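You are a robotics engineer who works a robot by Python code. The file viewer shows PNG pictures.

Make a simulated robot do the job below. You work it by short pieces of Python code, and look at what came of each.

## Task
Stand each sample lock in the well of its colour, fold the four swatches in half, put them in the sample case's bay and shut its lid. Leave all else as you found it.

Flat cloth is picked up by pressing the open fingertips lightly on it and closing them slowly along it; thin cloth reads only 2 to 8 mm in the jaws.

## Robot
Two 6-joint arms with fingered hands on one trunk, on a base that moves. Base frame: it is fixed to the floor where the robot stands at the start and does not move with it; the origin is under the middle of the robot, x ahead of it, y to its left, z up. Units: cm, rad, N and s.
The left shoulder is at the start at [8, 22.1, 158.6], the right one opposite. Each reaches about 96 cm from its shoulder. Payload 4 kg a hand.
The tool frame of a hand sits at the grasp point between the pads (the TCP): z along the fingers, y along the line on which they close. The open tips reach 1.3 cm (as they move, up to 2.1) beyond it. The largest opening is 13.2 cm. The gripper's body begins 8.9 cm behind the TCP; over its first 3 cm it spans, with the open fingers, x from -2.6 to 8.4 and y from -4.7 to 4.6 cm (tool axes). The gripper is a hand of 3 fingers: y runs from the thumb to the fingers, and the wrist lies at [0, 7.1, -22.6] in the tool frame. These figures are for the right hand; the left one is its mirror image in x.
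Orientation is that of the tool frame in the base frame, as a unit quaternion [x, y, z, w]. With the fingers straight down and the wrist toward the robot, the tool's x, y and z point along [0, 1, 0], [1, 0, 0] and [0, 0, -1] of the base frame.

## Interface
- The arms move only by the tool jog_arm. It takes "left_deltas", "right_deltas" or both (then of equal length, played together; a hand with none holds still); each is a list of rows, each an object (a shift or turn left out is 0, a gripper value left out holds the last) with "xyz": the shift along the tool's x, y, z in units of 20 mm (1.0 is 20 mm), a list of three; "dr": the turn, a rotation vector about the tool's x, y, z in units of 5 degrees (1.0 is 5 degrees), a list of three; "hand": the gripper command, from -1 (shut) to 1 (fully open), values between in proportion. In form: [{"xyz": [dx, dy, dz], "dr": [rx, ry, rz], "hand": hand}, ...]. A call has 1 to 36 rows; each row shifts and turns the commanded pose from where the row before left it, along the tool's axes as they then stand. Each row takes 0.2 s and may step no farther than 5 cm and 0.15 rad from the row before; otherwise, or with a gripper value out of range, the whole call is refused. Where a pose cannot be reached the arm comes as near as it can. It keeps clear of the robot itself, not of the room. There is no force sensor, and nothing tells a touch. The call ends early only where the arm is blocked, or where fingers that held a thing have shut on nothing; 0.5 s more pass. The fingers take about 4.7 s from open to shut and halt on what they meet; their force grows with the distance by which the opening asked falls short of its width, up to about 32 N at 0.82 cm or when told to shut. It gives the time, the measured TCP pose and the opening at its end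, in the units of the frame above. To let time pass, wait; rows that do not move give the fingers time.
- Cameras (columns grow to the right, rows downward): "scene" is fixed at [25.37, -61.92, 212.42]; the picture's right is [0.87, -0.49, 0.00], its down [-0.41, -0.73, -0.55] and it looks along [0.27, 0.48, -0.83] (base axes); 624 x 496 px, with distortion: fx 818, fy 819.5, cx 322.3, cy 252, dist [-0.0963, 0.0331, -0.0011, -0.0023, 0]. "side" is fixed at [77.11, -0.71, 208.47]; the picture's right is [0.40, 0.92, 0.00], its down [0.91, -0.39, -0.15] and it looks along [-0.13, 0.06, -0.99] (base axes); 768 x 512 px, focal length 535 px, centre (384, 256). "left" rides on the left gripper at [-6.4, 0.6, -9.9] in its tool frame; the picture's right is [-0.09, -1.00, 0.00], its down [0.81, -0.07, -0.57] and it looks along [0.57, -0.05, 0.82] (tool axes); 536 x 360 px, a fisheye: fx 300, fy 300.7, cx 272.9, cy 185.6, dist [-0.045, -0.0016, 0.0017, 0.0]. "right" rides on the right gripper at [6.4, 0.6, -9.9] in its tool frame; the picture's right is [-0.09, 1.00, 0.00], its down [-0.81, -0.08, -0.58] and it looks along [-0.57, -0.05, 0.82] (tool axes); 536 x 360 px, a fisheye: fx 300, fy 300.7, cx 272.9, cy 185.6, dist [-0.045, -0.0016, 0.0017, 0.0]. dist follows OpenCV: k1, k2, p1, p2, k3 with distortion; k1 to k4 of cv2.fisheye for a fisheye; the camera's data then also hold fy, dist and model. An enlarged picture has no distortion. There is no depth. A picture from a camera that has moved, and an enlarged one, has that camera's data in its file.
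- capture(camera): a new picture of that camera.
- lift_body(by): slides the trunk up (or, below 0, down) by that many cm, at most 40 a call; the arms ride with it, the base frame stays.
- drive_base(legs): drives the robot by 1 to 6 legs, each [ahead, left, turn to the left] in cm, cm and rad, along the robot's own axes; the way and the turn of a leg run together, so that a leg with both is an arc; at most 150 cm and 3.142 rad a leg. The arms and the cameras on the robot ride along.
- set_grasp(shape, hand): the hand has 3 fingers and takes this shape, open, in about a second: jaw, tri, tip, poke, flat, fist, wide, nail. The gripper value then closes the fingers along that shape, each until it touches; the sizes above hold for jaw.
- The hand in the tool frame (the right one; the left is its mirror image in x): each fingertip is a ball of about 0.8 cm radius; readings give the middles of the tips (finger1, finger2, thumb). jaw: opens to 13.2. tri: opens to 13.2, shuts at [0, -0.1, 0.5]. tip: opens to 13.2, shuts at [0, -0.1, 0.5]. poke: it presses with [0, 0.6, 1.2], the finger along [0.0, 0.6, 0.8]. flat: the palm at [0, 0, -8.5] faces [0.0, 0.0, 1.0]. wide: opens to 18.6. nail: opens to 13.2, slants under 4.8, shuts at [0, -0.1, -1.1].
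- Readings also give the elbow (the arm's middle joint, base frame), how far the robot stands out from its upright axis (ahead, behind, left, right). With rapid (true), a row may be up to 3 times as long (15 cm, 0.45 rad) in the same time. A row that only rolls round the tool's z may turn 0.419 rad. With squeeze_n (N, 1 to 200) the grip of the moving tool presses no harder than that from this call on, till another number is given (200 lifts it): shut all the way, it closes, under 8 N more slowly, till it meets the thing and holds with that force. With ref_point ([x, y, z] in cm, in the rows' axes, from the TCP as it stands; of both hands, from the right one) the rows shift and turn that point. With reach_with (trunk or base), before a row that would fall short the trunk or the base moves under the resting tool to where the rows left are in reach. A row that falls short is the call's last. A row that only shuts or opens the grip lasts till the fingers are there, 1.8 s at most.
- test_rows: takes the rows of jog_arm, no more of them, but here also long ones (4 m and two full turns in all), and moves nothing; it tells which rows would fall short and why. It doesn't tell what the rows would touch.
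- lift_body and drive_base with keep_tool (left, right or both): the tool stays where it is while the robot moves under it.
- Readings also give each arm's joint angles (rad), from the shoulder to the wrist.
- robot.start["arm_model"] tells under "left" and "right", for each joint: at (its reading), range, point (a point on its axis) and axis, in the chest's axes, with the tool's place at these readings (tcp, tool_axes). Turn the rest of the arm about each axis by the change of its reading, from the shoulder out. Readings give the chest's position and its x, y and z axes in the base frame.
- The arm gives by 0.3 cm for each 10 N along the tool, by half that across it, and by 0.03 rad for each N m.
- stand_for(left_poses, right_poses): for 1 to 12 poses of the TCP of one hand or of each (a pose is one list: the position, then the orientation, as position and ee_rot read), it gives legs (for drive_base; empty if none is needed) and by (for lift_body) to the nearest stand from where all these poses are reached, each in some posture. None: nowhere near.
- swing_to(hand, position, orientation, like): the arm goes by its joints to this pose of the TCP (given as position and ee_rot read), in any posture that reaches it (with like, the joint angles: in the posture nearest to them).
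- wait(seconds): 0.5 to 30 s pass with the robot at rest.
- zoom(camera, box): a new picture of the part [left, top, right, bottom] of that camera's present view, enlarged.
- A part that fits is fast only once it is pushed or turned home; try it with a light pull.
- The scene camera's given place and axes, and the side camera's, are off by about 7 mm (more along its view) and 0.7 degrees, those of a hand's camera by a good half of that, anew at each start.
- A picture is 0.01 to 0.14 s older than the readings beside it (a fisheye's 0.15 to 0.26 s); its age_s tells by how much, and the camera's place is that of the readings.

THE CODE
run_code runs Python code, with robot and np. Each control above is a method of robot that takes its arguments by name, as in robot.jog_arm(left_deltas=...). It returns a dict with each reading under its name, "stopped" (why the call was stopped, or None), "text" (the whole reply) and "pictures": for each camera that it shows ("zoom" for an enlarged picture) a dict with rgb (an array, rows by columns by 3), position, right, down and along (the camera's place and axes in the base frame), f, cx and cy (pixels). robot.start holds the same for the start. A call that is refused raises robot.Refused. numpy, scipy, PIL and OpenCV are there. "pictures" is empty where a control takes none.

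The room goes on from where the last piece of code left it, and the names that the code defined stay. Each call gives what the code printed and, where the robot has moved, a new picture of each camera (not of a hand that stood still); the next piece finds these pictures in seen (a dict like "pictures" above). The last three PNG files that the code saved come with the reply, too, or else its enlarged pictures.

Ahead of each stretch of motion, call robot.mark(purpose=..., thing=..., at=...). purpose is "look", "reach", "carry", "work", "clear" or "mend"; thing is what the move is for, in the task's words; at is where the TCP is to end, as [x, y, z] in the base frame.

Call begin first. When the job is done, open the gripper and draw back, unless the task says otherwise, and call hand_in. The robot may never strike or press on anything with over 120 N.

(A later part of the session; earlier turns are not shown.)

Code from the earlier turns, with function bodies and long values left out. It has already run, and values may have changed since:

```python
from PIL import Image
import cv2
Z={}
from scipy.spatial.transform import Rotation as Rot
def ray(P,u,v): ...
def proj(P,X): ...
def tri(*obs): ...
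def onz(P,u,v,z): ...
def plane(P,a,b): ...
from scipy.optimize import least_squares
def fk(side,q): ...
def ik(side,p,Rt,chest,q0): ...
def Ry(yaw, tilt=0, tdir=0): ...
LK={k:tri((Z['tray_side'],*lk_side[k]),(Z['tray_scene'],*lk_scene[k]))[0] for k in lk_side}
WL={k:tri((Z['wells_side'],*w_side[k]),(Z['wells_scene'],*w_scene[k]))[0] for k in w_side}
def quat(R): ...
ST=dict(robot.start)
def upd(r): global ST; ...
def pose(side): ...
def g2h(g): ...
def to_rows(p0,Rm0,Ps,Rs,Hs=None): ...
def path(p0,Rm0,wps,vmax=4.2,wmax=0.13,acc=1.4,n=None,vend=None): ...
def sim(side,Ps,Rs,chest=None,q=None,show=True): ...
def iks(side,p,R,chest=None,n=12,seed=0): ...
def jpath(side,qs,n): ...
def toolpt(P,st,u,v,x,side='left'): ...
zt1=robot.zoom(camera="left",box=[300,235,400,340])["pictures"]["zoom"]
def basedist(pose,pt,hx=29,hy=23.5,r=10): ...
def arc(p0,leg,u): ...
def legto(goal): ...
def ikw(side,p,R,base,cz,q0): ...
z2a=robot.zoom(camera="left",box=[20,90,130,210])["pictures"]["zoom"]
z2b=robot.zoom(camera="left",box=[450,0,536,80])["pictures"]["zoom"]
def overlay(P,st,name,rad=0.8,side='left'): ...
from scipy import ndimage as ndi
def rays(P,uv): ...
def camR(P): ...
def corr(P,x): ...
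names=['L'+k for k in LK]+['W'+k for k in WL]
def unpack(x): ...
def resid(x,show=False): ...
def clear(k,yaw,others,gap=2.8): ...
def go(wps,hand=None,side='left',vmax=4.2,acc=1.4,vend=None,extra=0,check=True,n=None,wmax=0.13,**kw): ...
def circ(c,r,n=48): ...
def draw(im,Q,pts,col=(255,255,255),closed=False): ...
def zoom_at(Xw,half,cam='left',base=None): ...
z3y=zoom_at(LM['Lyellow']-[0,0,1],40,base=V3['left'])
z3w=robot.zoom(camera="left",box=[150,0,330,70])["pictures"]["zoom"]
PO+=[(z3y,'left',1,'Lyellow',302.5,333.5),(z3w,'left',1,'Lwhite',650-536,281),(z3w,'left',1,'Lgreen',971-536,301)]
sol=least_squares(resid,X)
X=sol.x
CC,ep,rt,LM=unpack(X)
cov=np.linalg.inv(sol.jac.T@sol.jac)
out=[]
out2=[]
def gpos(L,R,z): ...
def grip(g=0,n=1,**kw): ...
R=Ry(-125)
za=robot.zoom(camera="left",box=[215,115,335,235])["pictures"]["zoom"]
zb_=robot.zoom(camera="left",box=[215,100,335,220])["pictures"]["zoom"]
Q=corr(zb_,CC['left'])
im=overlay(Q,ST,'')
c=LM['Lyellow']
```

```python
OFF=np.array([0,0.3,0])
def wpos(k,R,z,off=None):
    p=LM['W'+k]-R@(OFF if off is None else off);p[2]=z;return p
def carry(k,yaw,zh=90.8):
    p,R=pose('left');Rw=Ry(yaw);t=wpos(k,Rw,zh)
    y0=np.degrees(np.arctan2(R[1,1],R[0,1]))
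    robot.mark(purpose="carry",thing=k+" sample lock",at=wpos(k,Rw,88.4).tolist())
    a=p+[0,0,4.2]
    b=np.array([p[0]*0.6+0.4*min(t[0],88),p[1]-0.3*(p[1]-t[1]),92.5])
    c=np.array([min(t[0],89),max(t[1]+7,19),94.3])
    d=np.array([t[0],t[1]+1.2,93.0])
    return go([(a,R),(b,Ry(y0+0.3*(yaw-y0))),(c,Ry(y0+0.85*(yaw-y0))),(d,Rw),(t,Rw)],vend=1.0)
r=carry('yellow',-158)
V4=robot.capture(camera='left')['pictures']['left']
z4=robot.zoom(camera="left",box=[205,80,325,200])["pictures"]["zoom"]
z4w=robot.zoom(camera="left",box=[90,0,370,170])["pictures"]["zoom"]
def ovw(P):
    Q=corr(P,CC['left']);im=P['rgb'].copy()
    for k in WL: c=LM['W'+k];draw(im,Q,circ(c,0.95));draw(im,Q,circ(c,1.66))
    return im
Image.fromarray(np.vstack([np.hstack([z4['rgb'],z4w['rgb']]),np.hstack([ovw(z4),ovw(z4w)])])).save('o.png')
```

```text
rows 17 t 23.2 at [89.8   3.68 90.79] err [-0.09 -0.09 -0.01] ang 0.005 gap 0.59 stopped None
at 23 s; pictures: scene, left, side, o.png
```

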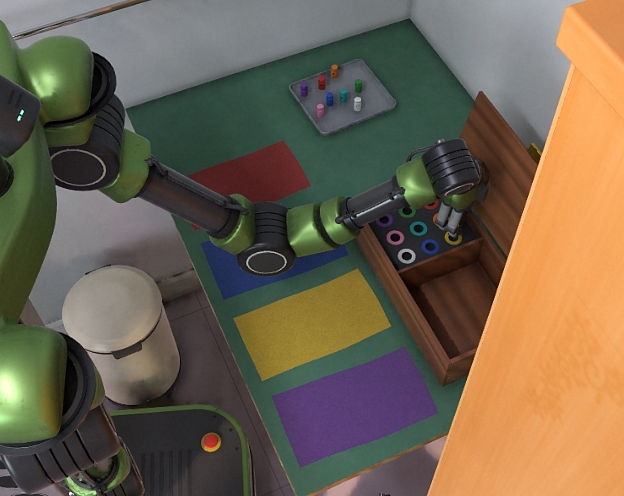

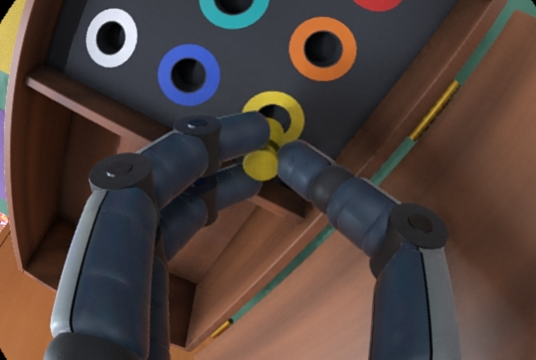

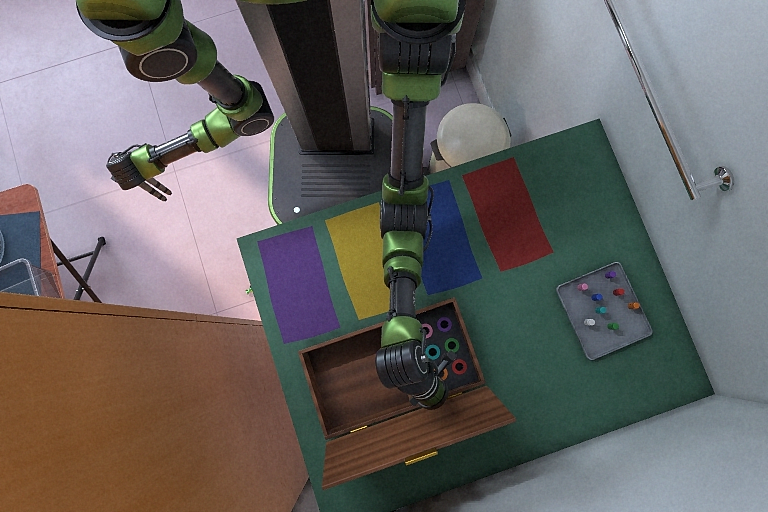

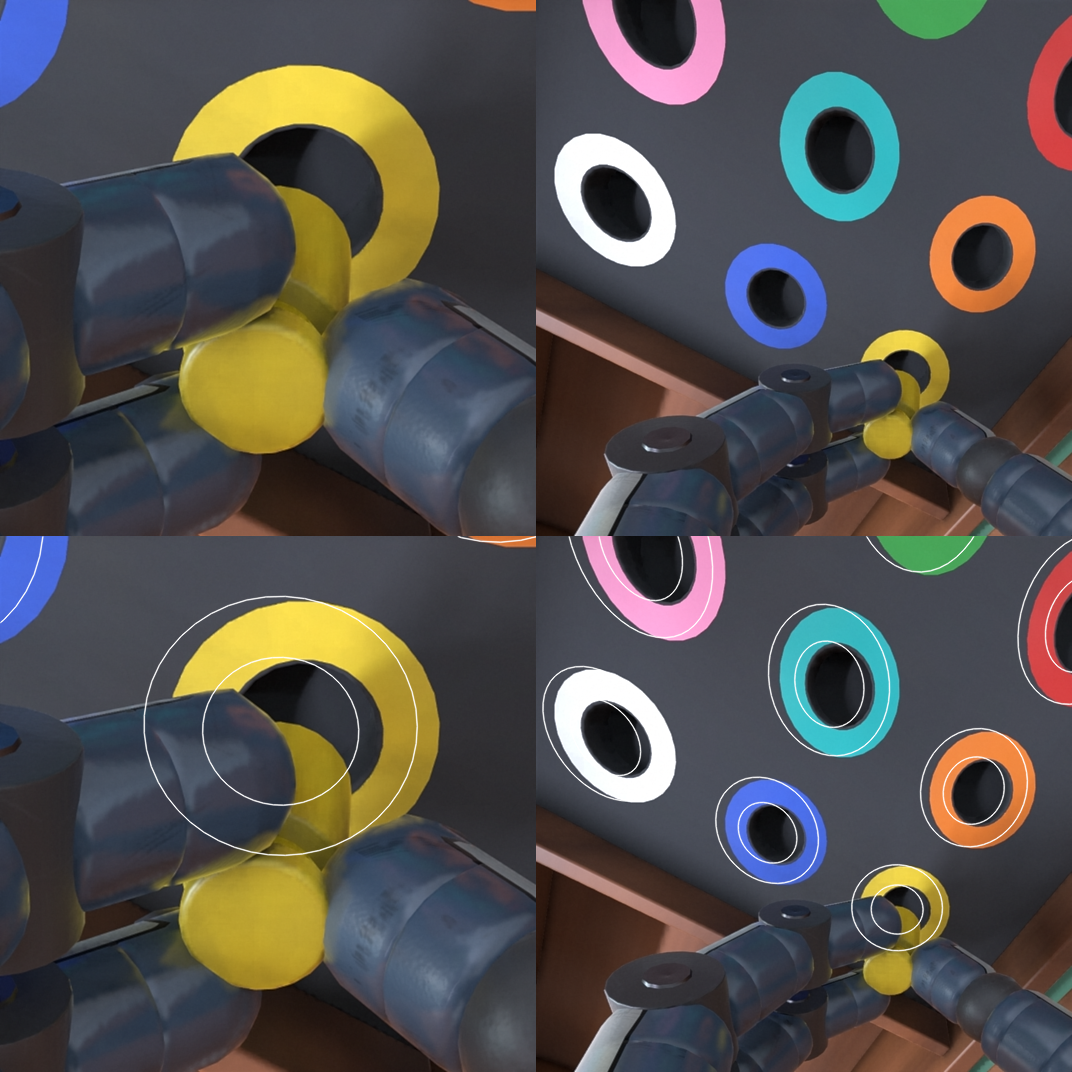

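```python
def edgefit(Q,cfun,r,angs,win=0.35,iters=3,c0=(0,0),free_r=False,minq=12,sign=None):
    """fit a circle's centre to the strongest colour edge; cfun(xy array)->3D points"""
    lab=cv2.GaussianBlur(cv2.cvtColor(Q['rgb'],cv2.COLOR_RGB2LAB).astype(np.float32),(0,0),0.9)
    H,W=lab.shape[:2];c=np.array(c0,float);pts=[]
    for it in range(iters):
        t=np.linspace(-win,win,71);pts=[]
        for a in np.radians(angs):
            u=np.array([np.cos(a),np.sin(a)]);xy=c+np.outer(r+t,u);uv=proj(Q,cfun(xy))
            if uv.min()<1 or uv[:,0].max()>W-2 or uv[:,1].max()>H-2: continue
            v=np.stack([ndi.map_coordinates(lab[...,i],[uv[:,1],uv[:,0]],order=1) for i in range(3)],1)
            v[:,0]*=0.5
            g=np.linalg.norm(v[6:]-v[:-6],axis=1);g=ndi.gaussian_filter1d(g,1.5);j=g.argmax()
            if g[j]>minq and 0<j<len(g)-1: pts.append(xy[j+3])
        if len(pts)<5: return None
        pts=np.array(pts)
        f=lambda p:np.linalg.norm(pts-p[:2],axis=1)-(p[2] if free_r else r)
        s=least_squares(f,np.r_[c,r],loss='cauchy',f_scale=0.02);c=s.x[:2];rr=s.x[2];win=max(0.15,win*0.6)
    e=f(s.x);return c,rr,int((np.abs(e)<0.04).sum()),len(e)
def ring(P,k,cam='left',r=1.66,win=0.45):
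    Q=corr(P,CC[cam]);c=LM['W'+k]
    o=edgefit(Q,lambda xy:np.c_[xy+c[:2],np.full(len(xy),c[2])],r,np.arange(0,360,6),win=win,free_r=True)
    if o is None: return None
    X3=np.r_[c[:2]+o[0],c[2]];return proj(Q,X3)[0],X3,o[1],o[2],o[3]
for P,ks in ((z4w,('white','blue','teal','orange','pink')),(z4,('yellow',)),(z2a,('purple','pink'))):
    for k in ks:
        o=ring(P,k);print(k,o)
        if o and o[3]>20:
            PO[:]=[q for q in PO if not (q[0] is P and q[3]=='W'+k)];PO.append((P,'left',1,'W'+k,*o[0]))
for P,cam in ((Z['wells_side'],'side'),(Z['wells_scene'],'scene')):
    for k in WL:
        o=ring(P,k,cam)
        if o and o[3]>40:
            PO[:]=[q for q in PO if not (q[0] is P and q[3]=='W'+k)];PO.append((P,cam,0,'W'+k,*o[0]))
sol=least_squares(resid,X);X=sol.x;resid(X,True)
CC,ep,rt,LM=unpack(X)
with np.printoptions(precision=3): print(CC,ep,rt)
for n in names: print(n,LM[n])
cov=np.linalg.inv(sol.jac.T@sol.jac);print(np.sqrt(np.diag(cov))[:28])
for P,ks in ((z4w,('white','blue','teal','orange')),(z4,('yellow',))):
    for k in ks: print(k,ring(P,k)[1:])
```

```text
white (array([ 80.35, 204.66]), array([79.92,  4.58, 86.35]), np.float64(1.6549960483541495), 60, 60)
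blue (array([240.09, 299.26]), array([84.89,  4.16, 86.35]), np.float64(1.6537678371891944), 60, 60)
teal (array([303.59, 152.12]), array([85.28,  8.74, 86.35]), np.float64(1.6484163789664499), 60, 60)
orange (array([445.72, 257.79]), array([90.25,  8.32, 86.35]), np.float64(1.6490436630828844), 60, 60)
pink (array([118.09,  14.03]), array([80.31,  9.16, 86.35]), np.float64(1.6514802662026282), 32, 32)
yellow (array([303.26, 200.88]), array([89.88,  3.75, 86.35]), np.float64(1.6497886090711522), 34, 37)
purple (array([388.  , 225.52]), array([80.42, 13.65, 86.35]), np.float64(1.6605038601396522), 30, 30)
pink (array([311.53, 313.89]), array([80.03,  9.02, 86.35]), np.float64(1.670248499364666), 40, 40)
left 1 Wpurple [ 0.09  0.   -0.03]
left 1 Wpink [ 0.09  0.01 -0.03]
tip 0 [ 0.06  0.04  0.01 -0.01 -0.03 -0.05 -0.06]
tip 1 [ 0.08  0.04  0.02 -0.01 -0.05 -0.08 -0.11]
tip 2 [0.09 0.05 0.03 0.05 0.05 0.05 0.04]
tip 0 [-0.17 -0.11 -0.03  0.05  0.12]
tip 1 [-0.03 -0.01  0.05  0.06]
tip 2 [ 0.01 -0.1  -0.15 -0.13 -0.04]
{'left': array([ 0.052,  0.345,  0.33 , -0.002,  0.006, -0.001]), 'side': array([ 0.2  , -0.074, -0.556,  0.001,  0.005, -0.003]), 'scene': array([ 0.017, -0.462,  0.007,  0.006, -0.004, -0.001])} [ 0.162  0.015 -0.001] 0.8013137388476741
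Lpurple [85.71 55.48 83.53]
Lpink [85.66 48.   83.53]
Lred [90.19 55.45 83.53]
Lblue [89.21 50.12 83.53]
Lorange [94.48 57.17 83.53]
Lteal [92.32 49.55 83.53]
Lwhite [93.83 45.85 83.53]
Lgreen [96.87 50.56 83.53]
Lyellow [100.16  47.26  83.53]
Wwhite [79.89  4.5  86.32]
Wpink [80.24  9.09 86.32]
Wpurple [80.6  13.67 86.32]
Wblue [84.89  4.12 86.32]
Wteal [85.25  8.7  86.32]
Wgreen [85.6  13.28 86.32]
Wyellow [89.87  3.73 86.32]
Worange [90.22  8.32 86.32]
Wred [90.6  12.92 86.32]
[0.05 0.05 0.1  0.   0.   0.   0.49 0.56 0.33 0.   0.   0.   0.45 0.47 0.43 0.   0.   0.   0.2  0.2  0.   0.12 0.12 0.02 0.08 0.08 0.07 0.07]
white (array([79.94,  4.53, 86.32]), np.float64(1.6494007631024206), 60, 60)
blue (array([84.91,  4.13, 86.32]), np.float64(1.6522336892158946), 60, 60)
teal (array([85.28,  8.7 , 86.32]), np.float64(1.647167458590066), 60, 60)
orange (array([90.25,  8.3 , 86.32]), np.float64(1.6505648613916228), 60, 60)
yellow (array([89.9 ,  3.72, 86.32]), np.float64(1.6519480971279785), 34, 38)
at 23 s; pictures: none, as the robot has not moved
```

```python
def inhand(P,ztop=0.07,c_top=(0,0.38),c_bot=(0,0.25)):
    Q=corr(P,CC['left']);p,R=pose('left')
    ft=lambda z:(lambda xy:p+np.c_[xy,np.full(len(xy),z)]@R.T)
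    top=edgefit(Q,ft(ztop+0.04),0.71,np.r_[np.arange(-35,100,5)],win=0.25,c0=c_top,minq=8)
    bot=edgefit(Q,ft(ztop+2.95),0.8,np.arange(178,262,3),win=0.3,c0=c_bot,minq=4)
    im=Q['rgb'].copy()
    if top: draw(im,Q,ft(ztop+0.04)(circ([*top[0],0],0.71)[:,:2]),(255,0,255))
    if bot: draw(im,Q,ft(ztop+2.95)(circ([*bot[0],0],0.8)[:,:2]),(255,0,0))
    return top,bot,im
z5=robot.zoom(camera="left",box=[228,108,308,188])["pictures"]["zoom"]
t,b,im=inhand(z5);print(t,b)
t2,b2,im2=inhand(z4);print(t2,b2)
Image.fromarray(np.hstack([im,im2])).save('o.png')
```

```text
(array([0.09, 0.33]), np.float64(0.71), 27, 27) (array([0.06, 0.17]), np.float64(0.8), 28, 28)
(array([0.09, 0.33]), np.float64(0.71), 27, 27) (array([0.06, 0.17]), np.float64(0.8), 28, 28)
at 23 s; pictures: o.png
```

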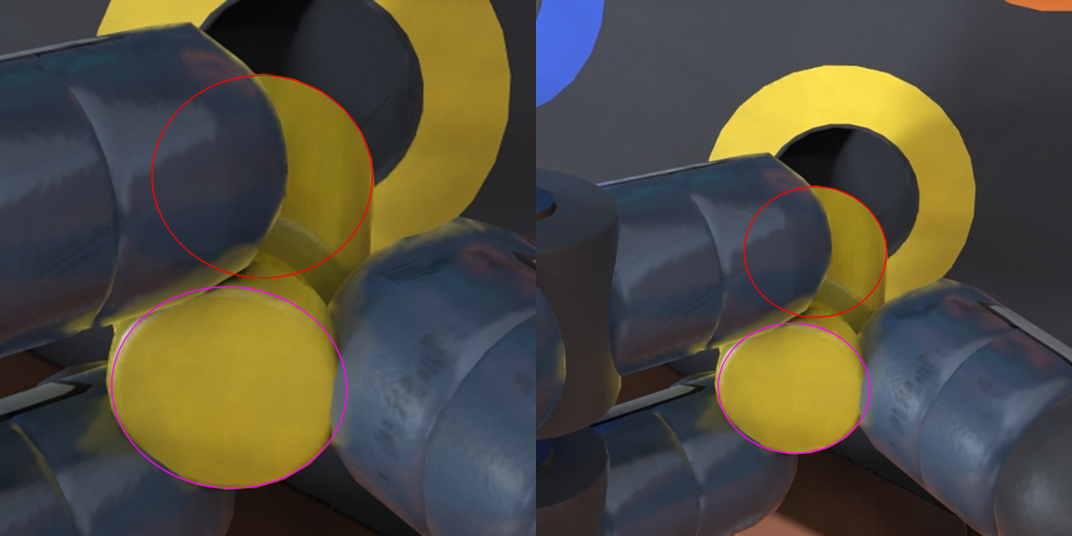

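```python
def insert(k,W,t,b,depth=1.0):
    p,R=pose('left')
    off=np.r_[0.85*b[0]+0.15*t[0],3.05]
    tg=np.array([W[0],W[1],LM['W'+k][2]-depth])-R@off
    a=tg.copy();a[2]=tg[2]+depth+0.6
    Ps=[p+(a-p)*[0.7,0.7,0.45],a,a+(tg-a)*0.4,a+(tg-a)*0.78,tg]
    r=upd(robot.jog_arm(left_deltas=to_rows(p,R,Ps,[R]*len(Ps))))
    p2,R2=pose('left');print('t',ST['clock'],'at',p2,'err',p2-tg,'foot',p2+R2@off,'gap',ST['left_finger_gap'],r['stopped'])
    return r
r=insert('yellow',ring(z4,'yellow')[1],t,b)
z6=robot.zoom(camera="left",box=[215,90,325,200])["pictures"]["zoom"]
t3,b3,im=inhand(z6);print(t3,b3)
Image.fromarray(np.hstack([z6['rgb'],im])).save('o.png')
```

```text
t 24.6 at [90.11  3.94 88.32] err [ 0.05  0.1  -0.05] foot [89.95  3.82 85.27] gap 0.57 None
(array([0.1 , 0.34]), np.float64(0.71), 26, 26) (array([0.32, 0.1 ]), np.float64(0.8), 23, 28)
at 25 s; pictures: scene, left, side, o.png
```

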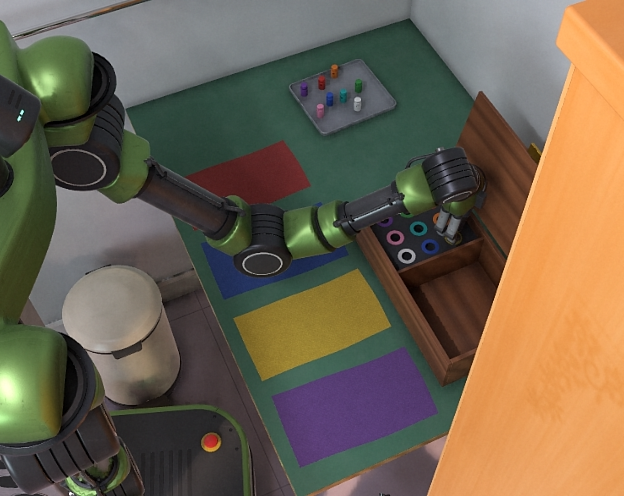

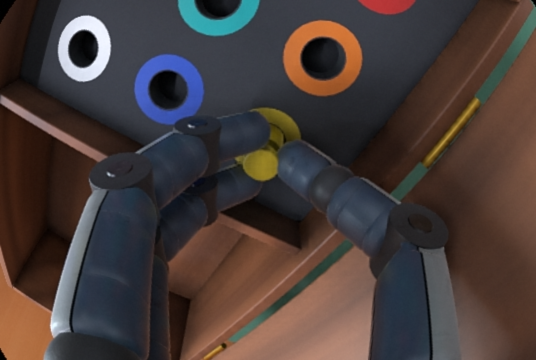

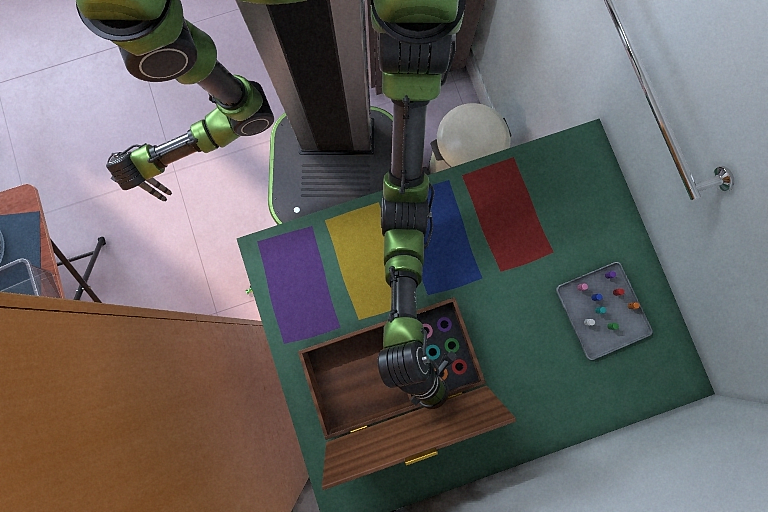

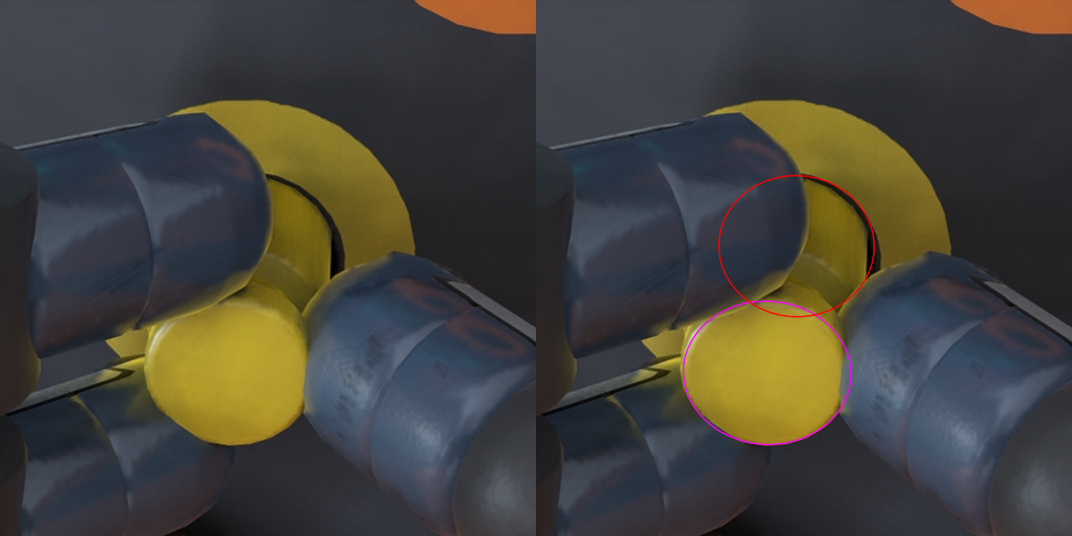

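```python
def gpos(L,R,z): 
    p=np.array(L,float)-R@[0.04,0.33,0];p[2]=z;return p
def release(k):
    p,R=pose('left')
    robot.mark(purpose="clear",thing=k+" sample lock",at=p.tolist())
    return grip(1.7)
def reach(k,yaw,zg=83.45):
    p,R=pose('left');Rg=Ry(yaw);t=gpos(LM['L'+k],Rg,zg)
    y0=np.degrees(np.arctan2(R[1,1],R[0,1]))
    robot.mark(purpose="reach",thing=k+" sample lock",at=t.tolist())
    a=p+[0,0,3.2]
    b=np.array([min(p[0],89),max(p[1]+6,18),93.3])
    c=np.array([0.25*b[0]+0.75*t[0],b[1]+0.72*(t[1]-b[1]),91])
    d=t+[0,0,3.4]
    r=go([(a,R),(b,Ry(y0+0.15*(yaw-y0))),(c,Ry(y0+0.85*(yaw-y0))),(d,Rg),(t,Rg)],vend=0.8,hand=lambda Ps:[g2h(2.9) if (P[2]>90.5 or P[1]>25) else None for P in Ps])
    return r
def seelock(k):
    P=robot.zoom(camera="left",box=[215,100,325,210])["pictures"]["zoom"]
    Q=corr(P,CC['left']);c=LM['L'+k];p,R=pose('left')
    ft=lambda z:(lambda xy:p+np.c_[xy,np.full(len(xy),z)]@R.T)
    ct=R.T@(c-p)
    top=edgefit(Q,ft(ct[2]+0.04),0.71,np.arange(-85,86,5),win=0.3,c0=ct[:2],minq=5)
    bot=edgefit(Q,ft(ct[2]+2.95),0.8,np.arange(105,256,5),win=0.3,c0=ct[:2],minq=4)
    im=P['rgb'].copy()
    if top: draw(im,Q,ft(ct[2]+0.04)(circ([*top[0],0],0.71)[:,:2]),(255,0,255))
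    if bot: draw(im,Q,ft(ct[2]+2.95)(circ([*bot[0],0],0.8)[:,:2]),(255,0,0))
    print('expected',ct,'top',top,'bot',bot)
    return top,bot,im
release('yellow')
z7=robot.zoom(camera="left",box=[215,90,325,200])["pictures"]["zoom"]
r=reach('purple',-120)
top,bot,im=seelock('purple')
zs=robot.zoom(camera="scene",box=[365,180,475,280])["pictures"]["zoom"]
Image.fromarray(np.hstack([z7['rgb'],im,cv2.resize(zs['rgb'],(673,536))])).save('o.png')
```

```text
t 25.8 gap 1.62 tips [[-1.21, 1.58, 0.56], [1.22, 1.63, 0.48], [-0.06, -1.69, 0.4]] at [90.12, 4.0, 88.3] None
rows 19 t 30.8 at [85.89 55.69 83.16] err [ 0.05 -0.1  -0.29] ang 0.006 gap 2.88 stopped None
expected [-0.05  0.27 -0.37] top (array([0.07, 0.24]), np.float64(0.71), 35, 35) bot (array([0.05, 0.23]), np.float64(0.8), 31, 31)
at 31 s; pictures: scene, left, side, o.png
```

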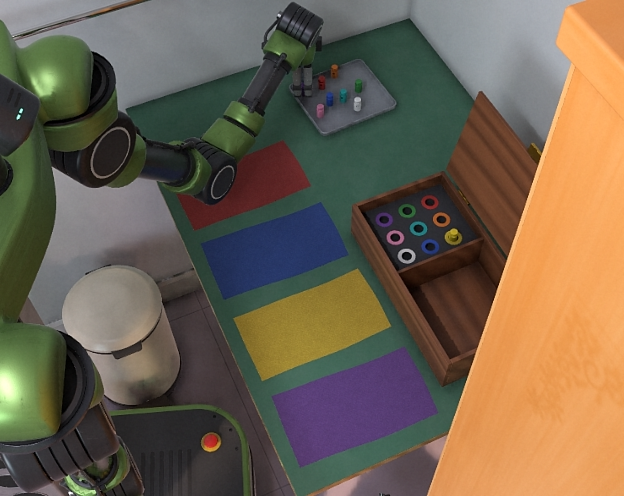

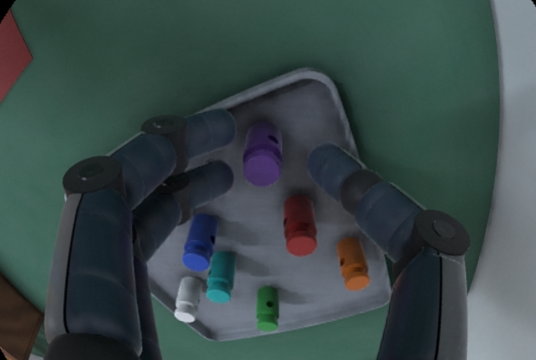

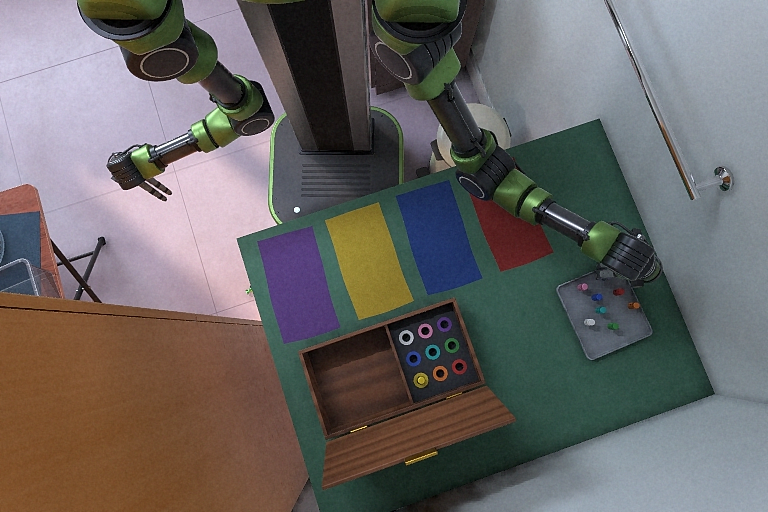

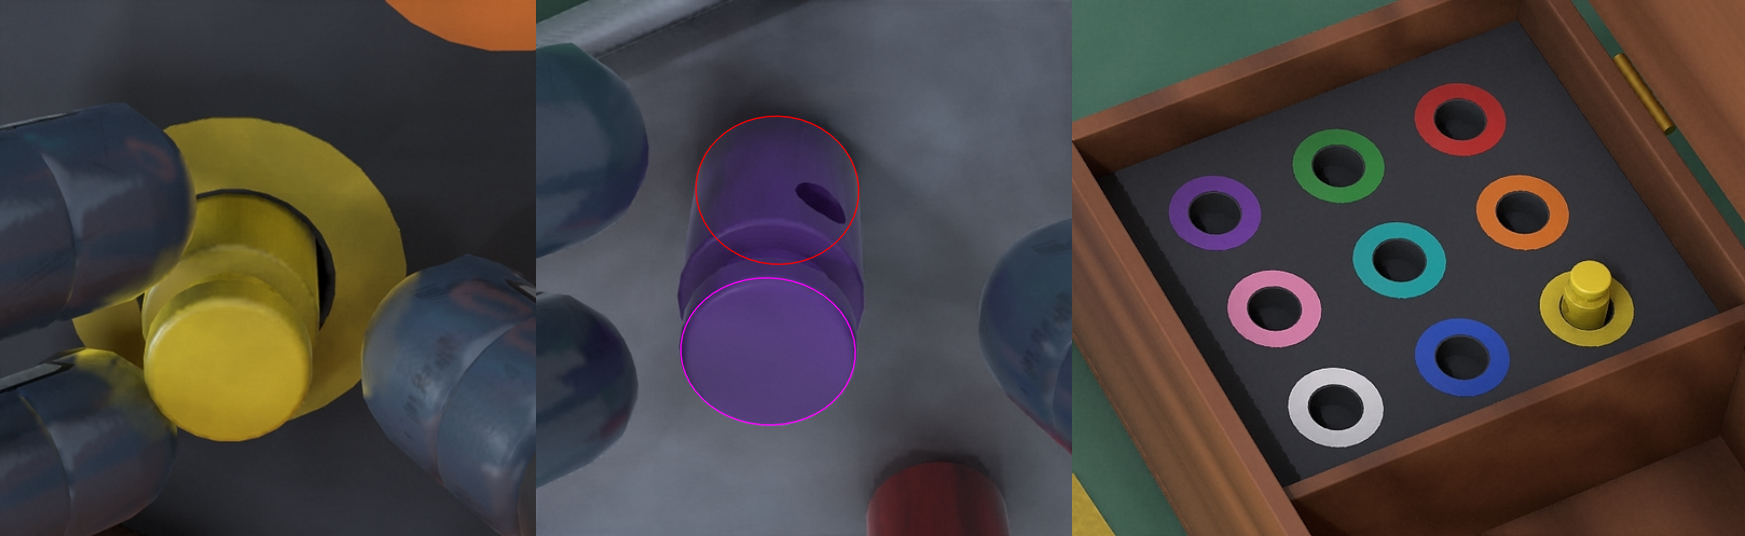

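```python
def close_on(k,top,bot,ztop=0.02):
    p,R=pose('left');ct=R.T@(LM['L'+k]-p)
    c=(top[0]+bot[0])/2 if bot and bot[2]>15 else top[0]
    d=np.r_[c-[0.09,0.32],ct[2]-ztop]
    rows=[]
    if np.abs(d).max()>0.07: rows.append({'xyz':(d/2).tolist(),'hand':g2h(2.2)})
    rows.append({'hand':-1})
    r=upd(robot.jog_arm(left_deltas=rows,squeeze_n=8))
    p,R=pose('left');zt=(R.T@(LM['L'+k]-p))[2]
    print('corr',d,'t',ST['clock'],'gap',ST['left_finger_gap'],ST['left_fingertips'],'ztop %.2f'%zt,r['stopped'])
    return zt
# depth of the seated yellow lock, and of an empty well
o,d=ray(corr(z7,CC['left']),228,370);o2,d2=ray(corr(zs,CC['scene']),(1590-1072)*624/673,273*497/536)
print('yellow top',tri((corr(z7,CC['left']),228,370),(corr(zs,CC['scene']),(1590-1072)*624/673,273*497/536)),LM['Wyellow'])
Q=corr(z4w,CC['left']);im=cv2.convertScaleAbs(z4w['rgb'],alpha=2.2)
for k in ('white','blue','orange','teal'):
    for dz,col in ((1.0,(255,0,0)),(2.0,(0,255,0))): draw(im,Q,circ(LM['W'+k]-[0,0,dz],0.95),col)
Q=corr(Z['wells_scene'],CC['scene']);im2=cv2.convertScaleAbs(Q['rgb'],alpha=3)
for k in ('white','pink','purple'):
    for dz,col in ((1.0,(255,0,0)),(2.0,(0,255,0))): draw(im2,Q,circ(LM['W'+k]-[0,0,dz],0.95),col)
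Image.fromarray(np.hstack([cv2.resize(im[:400],(1072,800)),cv2.resize(im2[120:450,60:430],(897,800))])).save('o2.png')
zt=close_on('purple',top,bot)
```

```text
yellow top (array([89.78,  3.86, 88.3 ]), [0.02, 0.02]) [89.87  3.73 86.32]
corr [-0.03 -0.08 -0.39] t 33.2 gap 0.47 [[-1.17, 0.73, 0.51], [1.17, 1.02, 0.47], [0.02, -1.08, 0.4]] ztop 0.01 None
at 33 s; pictures: scene, left, side, o2.png
```

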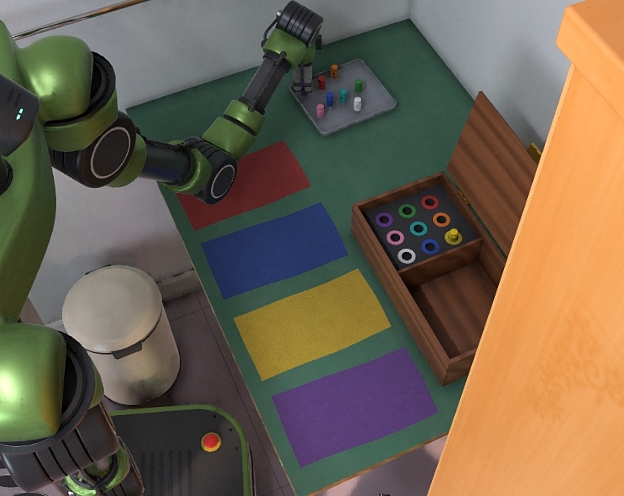

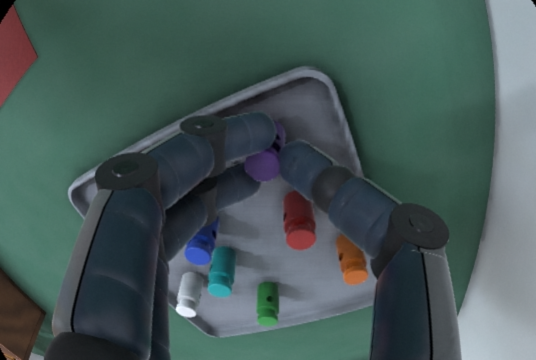

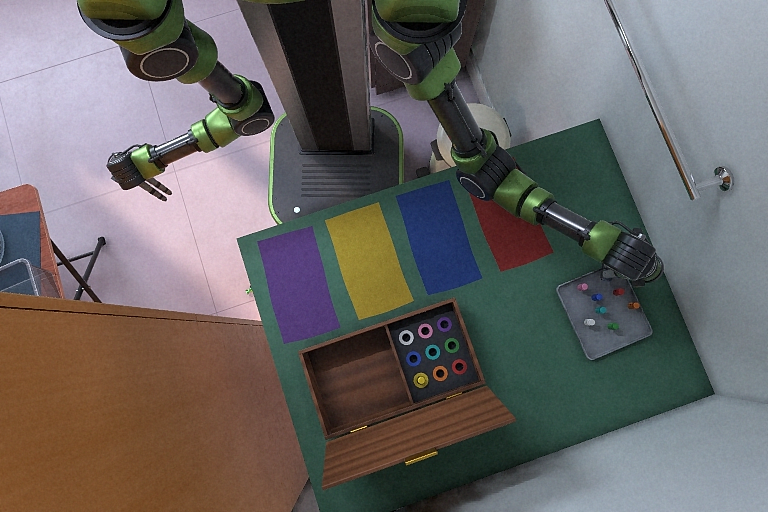

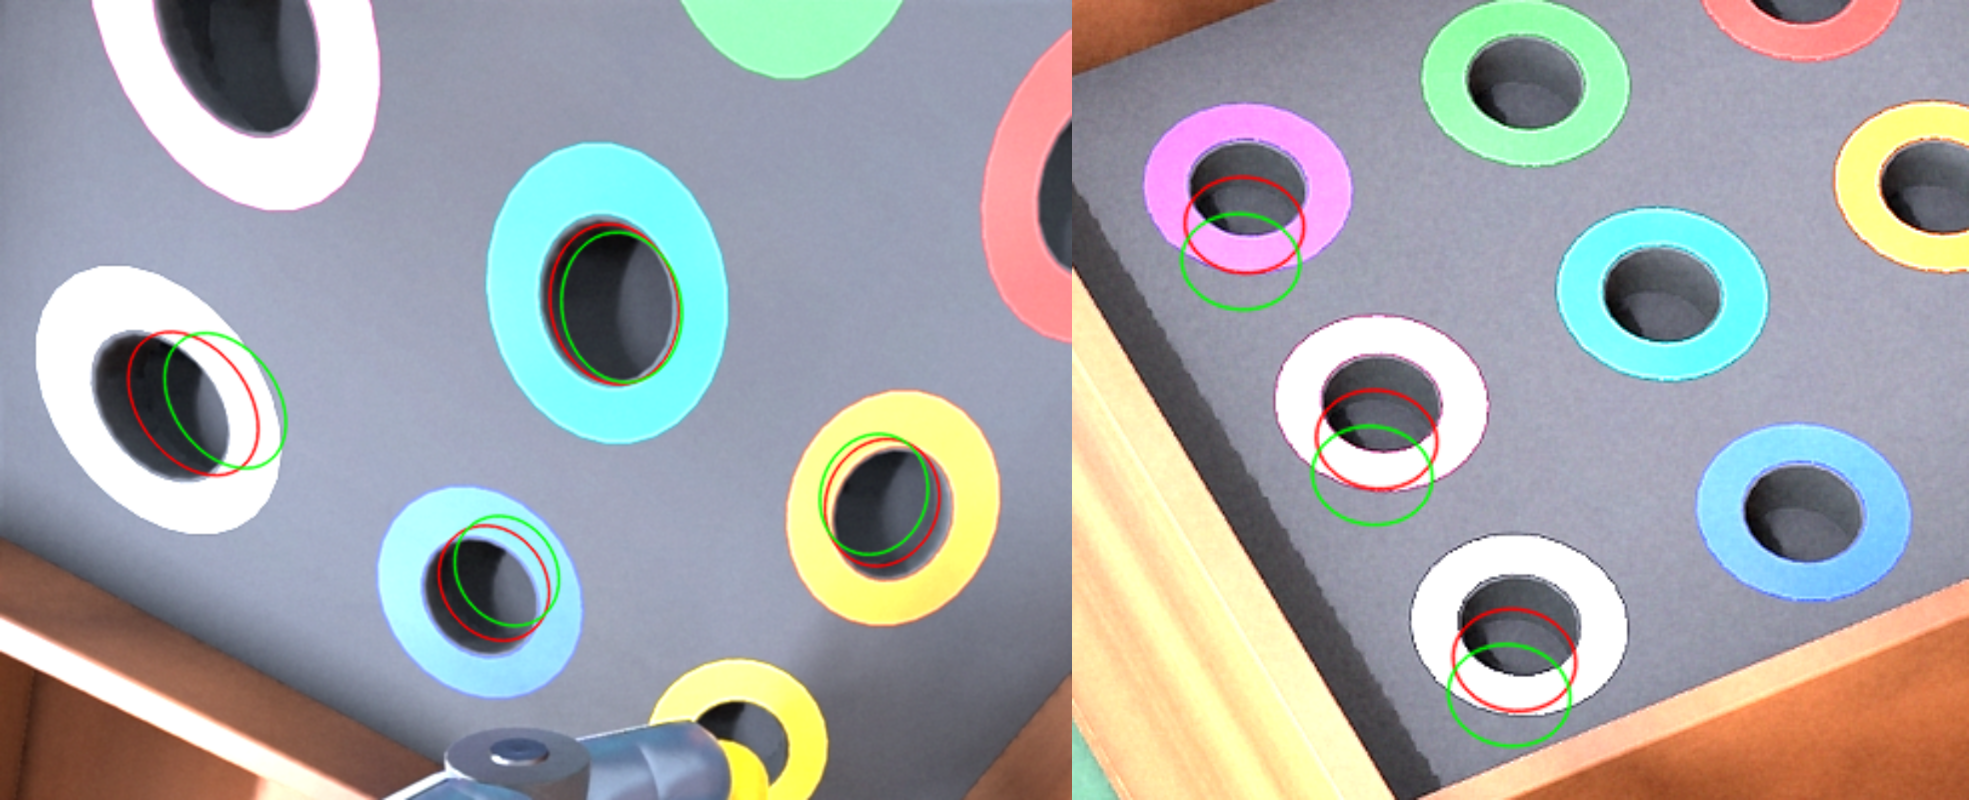

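```python
OFF=np.array([0.07,0.25,0])
def look_well(k,zt):
    P=robot.zoom(camera="left",box=[205,75,325,195])["pictures"]["zoom"]
    w=ring(P,k,r=1.65,win=0.3);t,b,im=inhand(P,zt)
    Q=corr(P,CC['left'])
    if w: draw(im,Q,circ(w[1],1.65),(0,255,255))
    print('well',w and w[1:],'map',LM['W'+k],'\ntop',t,'bot',b)
    return w,t,b,np.hstack([P['rgb'],im])
r=carry('purple',-158)
w,t,b,im=look_well('purple',zt);Image.fromarray(im).save('o.png')
print(ST['left_fingertips'])
```

```text
rows 16 t 37.5 at [80.8  13.84 90.87] err [-0.01  0.01  0.07] ang 0.006 gap 0.54 stopped None
well (array([80.67, 13.76, 86.32]), np.float64(1.6453085901579347), 38, 38) map [80.6  13.67 86.32] 
top (array([0.08, 0.24]), np.float64(0.71), 25, 27) bot (array([-0.26,  0.62]), np.float64(0.8), 23, 28)
[[-1.17, 0.73, 0.51], [1.17, 1.02, 0.47], [0.0, -1.07, 0.24]]
at 37 s; pictures: scene, left, side, o.png
```

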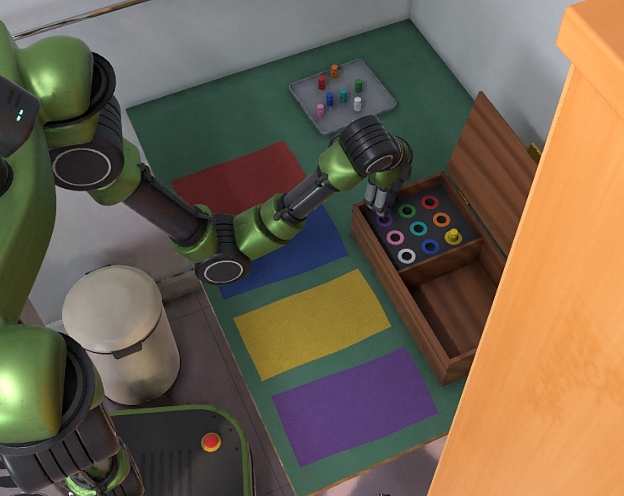

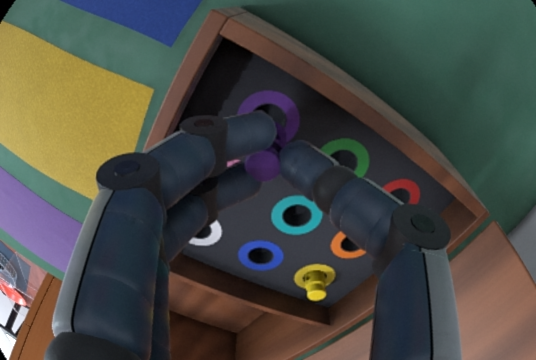

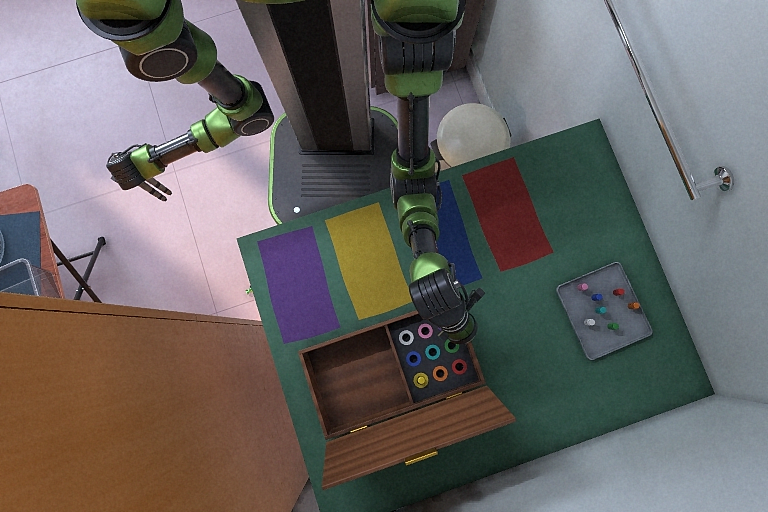

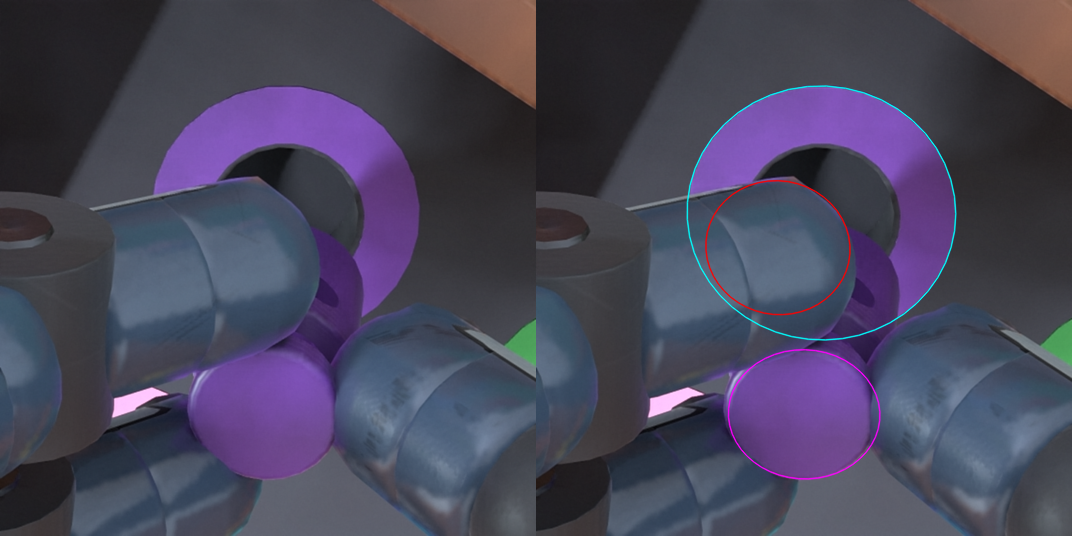

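```python
def finger_mask(Q,rad=0.93):
    H,W=Q['rgb'].shape[:2];p,R=pose('left');m=np.zeros((H,W),np.uint8)
    for i,t in enumerate(ST['left_fingertips']):
        t=np.array(t);dv=np.array([0,1.5,-1.6]) if i<2 else np.array([0,-1.2,-1.85])
        for s in (0,0.25,0.5,0.75,1):
            c=p+R@(t+s*dv);d=c-Q['position'];d/=np.linalg.norm(d)
            a=np.cross(d,[0,0,1]);a/=np.linalg.norm(a);b=np.cross(d,a);th=np.linspace(0,2*np.pi,40)
            uv=proj(Q,c+rad*(np.outer(np.cos(th),a)+np.outer(np.sin(th),b)));cv2.fillPoly(m,[np.round(uv).astype(np.int32)],1)
    return m
def edgefit(Q,cfun,r,angs,win=0.35,iters=3,c0=(0,0),free_r=False,minq=12,mask=None,keep=None):
    lab=cv2.GaussianBlur(cv2.cvtColor(Q['rgb'],cv2.COLOR_RGB2LAB).astype(np.float32),(0,0),0.9)
    H,W=lab.shape[:2];c=np.array(c0,float);pts=[]
    for it in range(iters):
        t=np.linspace(-win,win,71);pts=[]
        for a in np.radians(angs):
            u=np.array([np.cos(a),np.sin(a)]);xy=c+np.outer(r+t,u);uv=proj(Q,cfun(xy))
            if uv.min()<1 or uv[:,0].max()>W-2 or uv[:,1].max()>H-2: continue
            v=np.stack([ndi.map_coordinates(lab[...,i],[uv[:,1],uv[:,0]],order=1) for i in range(3)],1)
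            v[:,0]*=0.5
            g=np.linalg.norm(v[6:]-v[:-6],axis=1);g=ndi.gaussian_filter1d(g,1.5)
            ok=np.ones(len(g),bool)
            if mask is not None: ok=mask[uv[3:-3,1].round().astype(int),uv[3:-3,0].round().astype(int)]==0
            g=g*ok;j=g.argmax()
            if g[j]>minq and 0<j<len(g)-1 and ok[j-1] and ok[j+1]: pts.append(xy[j+3])
        if len(pts)<5: return None
        pts=np.array(pts)
        f=lambda p:np.linalg.norm(pts-p[:2],axis=1)-(p[2] if free_r else r)
        s=least_squares(f,np.r_[c,r],loss='cauchy',f_scale=0.02);c=s.x[:2];rr=s.x[2];win=max(0.12,win*0.6)
    e=f(s.x)
    if keep is not None: keep.append(proj(Q,cfun(pts)))
    return c,round(float(rr),3),int((np.abs(e)<0.04).sum()),len(e)
def inhand(P,ztop=0.07,c_top=(0.08,0.3),c_bot=(0.15,0.15)):
    Q=corr(P,CC['left']);p,R=pose('left');m=finger_mask(Q);kp=[]
    ft=lambda z:(lambda xy:p+np.c_[xy,np.full(len(xy),z)]@R.T)
    top=edgefit(Q,ft(ztop+0.04),0.71,np.r_[np.arange(-50,50,4)],win=0.25,c0=c_top,minq=8,keep=kp)
    bot=edgefit(Q,ft(ztop+2.95),0.8,np.arange(170,270,2.5),win=0.35,c0=c_bot,minq=4,mask=m,keep=kp)
    im=Q['rgb'].copy()
    if top: draw(im,Q,ft(ztop+0.04)(circ([*top[0],0],0.71)[:,:2]),(255,0,255))
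    if bot: draw(im,Q,ft(ztop+2.95)(circ([*bot[0],0],0.8)[:,:2]),(255,0,0))
    return top,bot,im
w,t,b,im=look_well('purple',zt);Image.fromarray(im).save('o.png')
```

```text
well (array([80.67, 13.77, 86.32]), 1.644, 37, 37) map [80.6  13.67 86.32] 
top (array([0.08, 0.24]), 0.71, 25, 25) bot (array([0.2 , 0.01]), 0.8, 27, 28)
at 37 s; pictures: o.png
```

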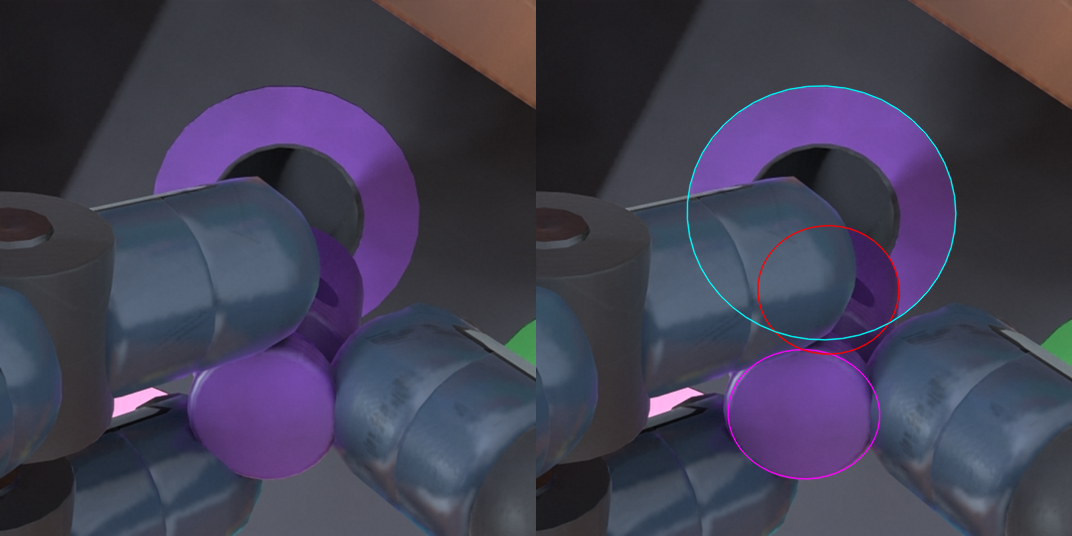

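```python
def insert(k,W,t,b,zt,depth=0.75):
    p,R=pose('left')
    ax=np.r_[b[0]-t[0],2.91];ax=R@ax/np.linalg.norm(ax)
    rv=np.cross(ax,[0,0,-1.]);tilt=np.degrees(np.arcsin(np.linalg.norm(rv)));assert tilt<10,tilt
    R2=Rot.from_rotvec(rv*0.9).as_matrix()@R;Rh=Rot.from_rotvec(rv*0.55).as_matrix()@R
    off=np.r_[b[0],zt+3.0]
    tg=np.array([W[0],W[1],LM['W'+k][2]-depth])-R2@off
    a=tg.copy();a[2]=tg[2]+depth+0.6
    Ps=[p+(a-p)*[0.65,0.65,0.45],a,a+(tg-a)*0.35,a+(tg-a)*0.72,tg]
    r=upd(robot.jog_arm(left_deltas=to_rows(p,R,Ps,[Rh]+[R2]*4)))
    p2,R3=pose('left');print('tilt %.1f'%tilt,'t',ST['clock'],'at',p2,'err',p2-tg,'foot',p2+R3@off,'gap',ST['left_finger_gap'],r['stopped'])
    return robot.zoom(camera="left",box=[215,90,325,200])["pictures"]["zoom"]
z6=insert('purple',w[1],t,b,zt,0.7)
print(inhand(z6,zt)[0])
```

```text
tilt 4.8 t 38.8 at [80.84 13.94 88.62] err [-0.01  0.01 -0.  ] foot [80.67 13.77 85.62] gap 0.54 None
(array([0.08, 0.26]), 0.71, 25, 25)
at 39 s; pictures: scene, left, side, 078_zoom.png
```

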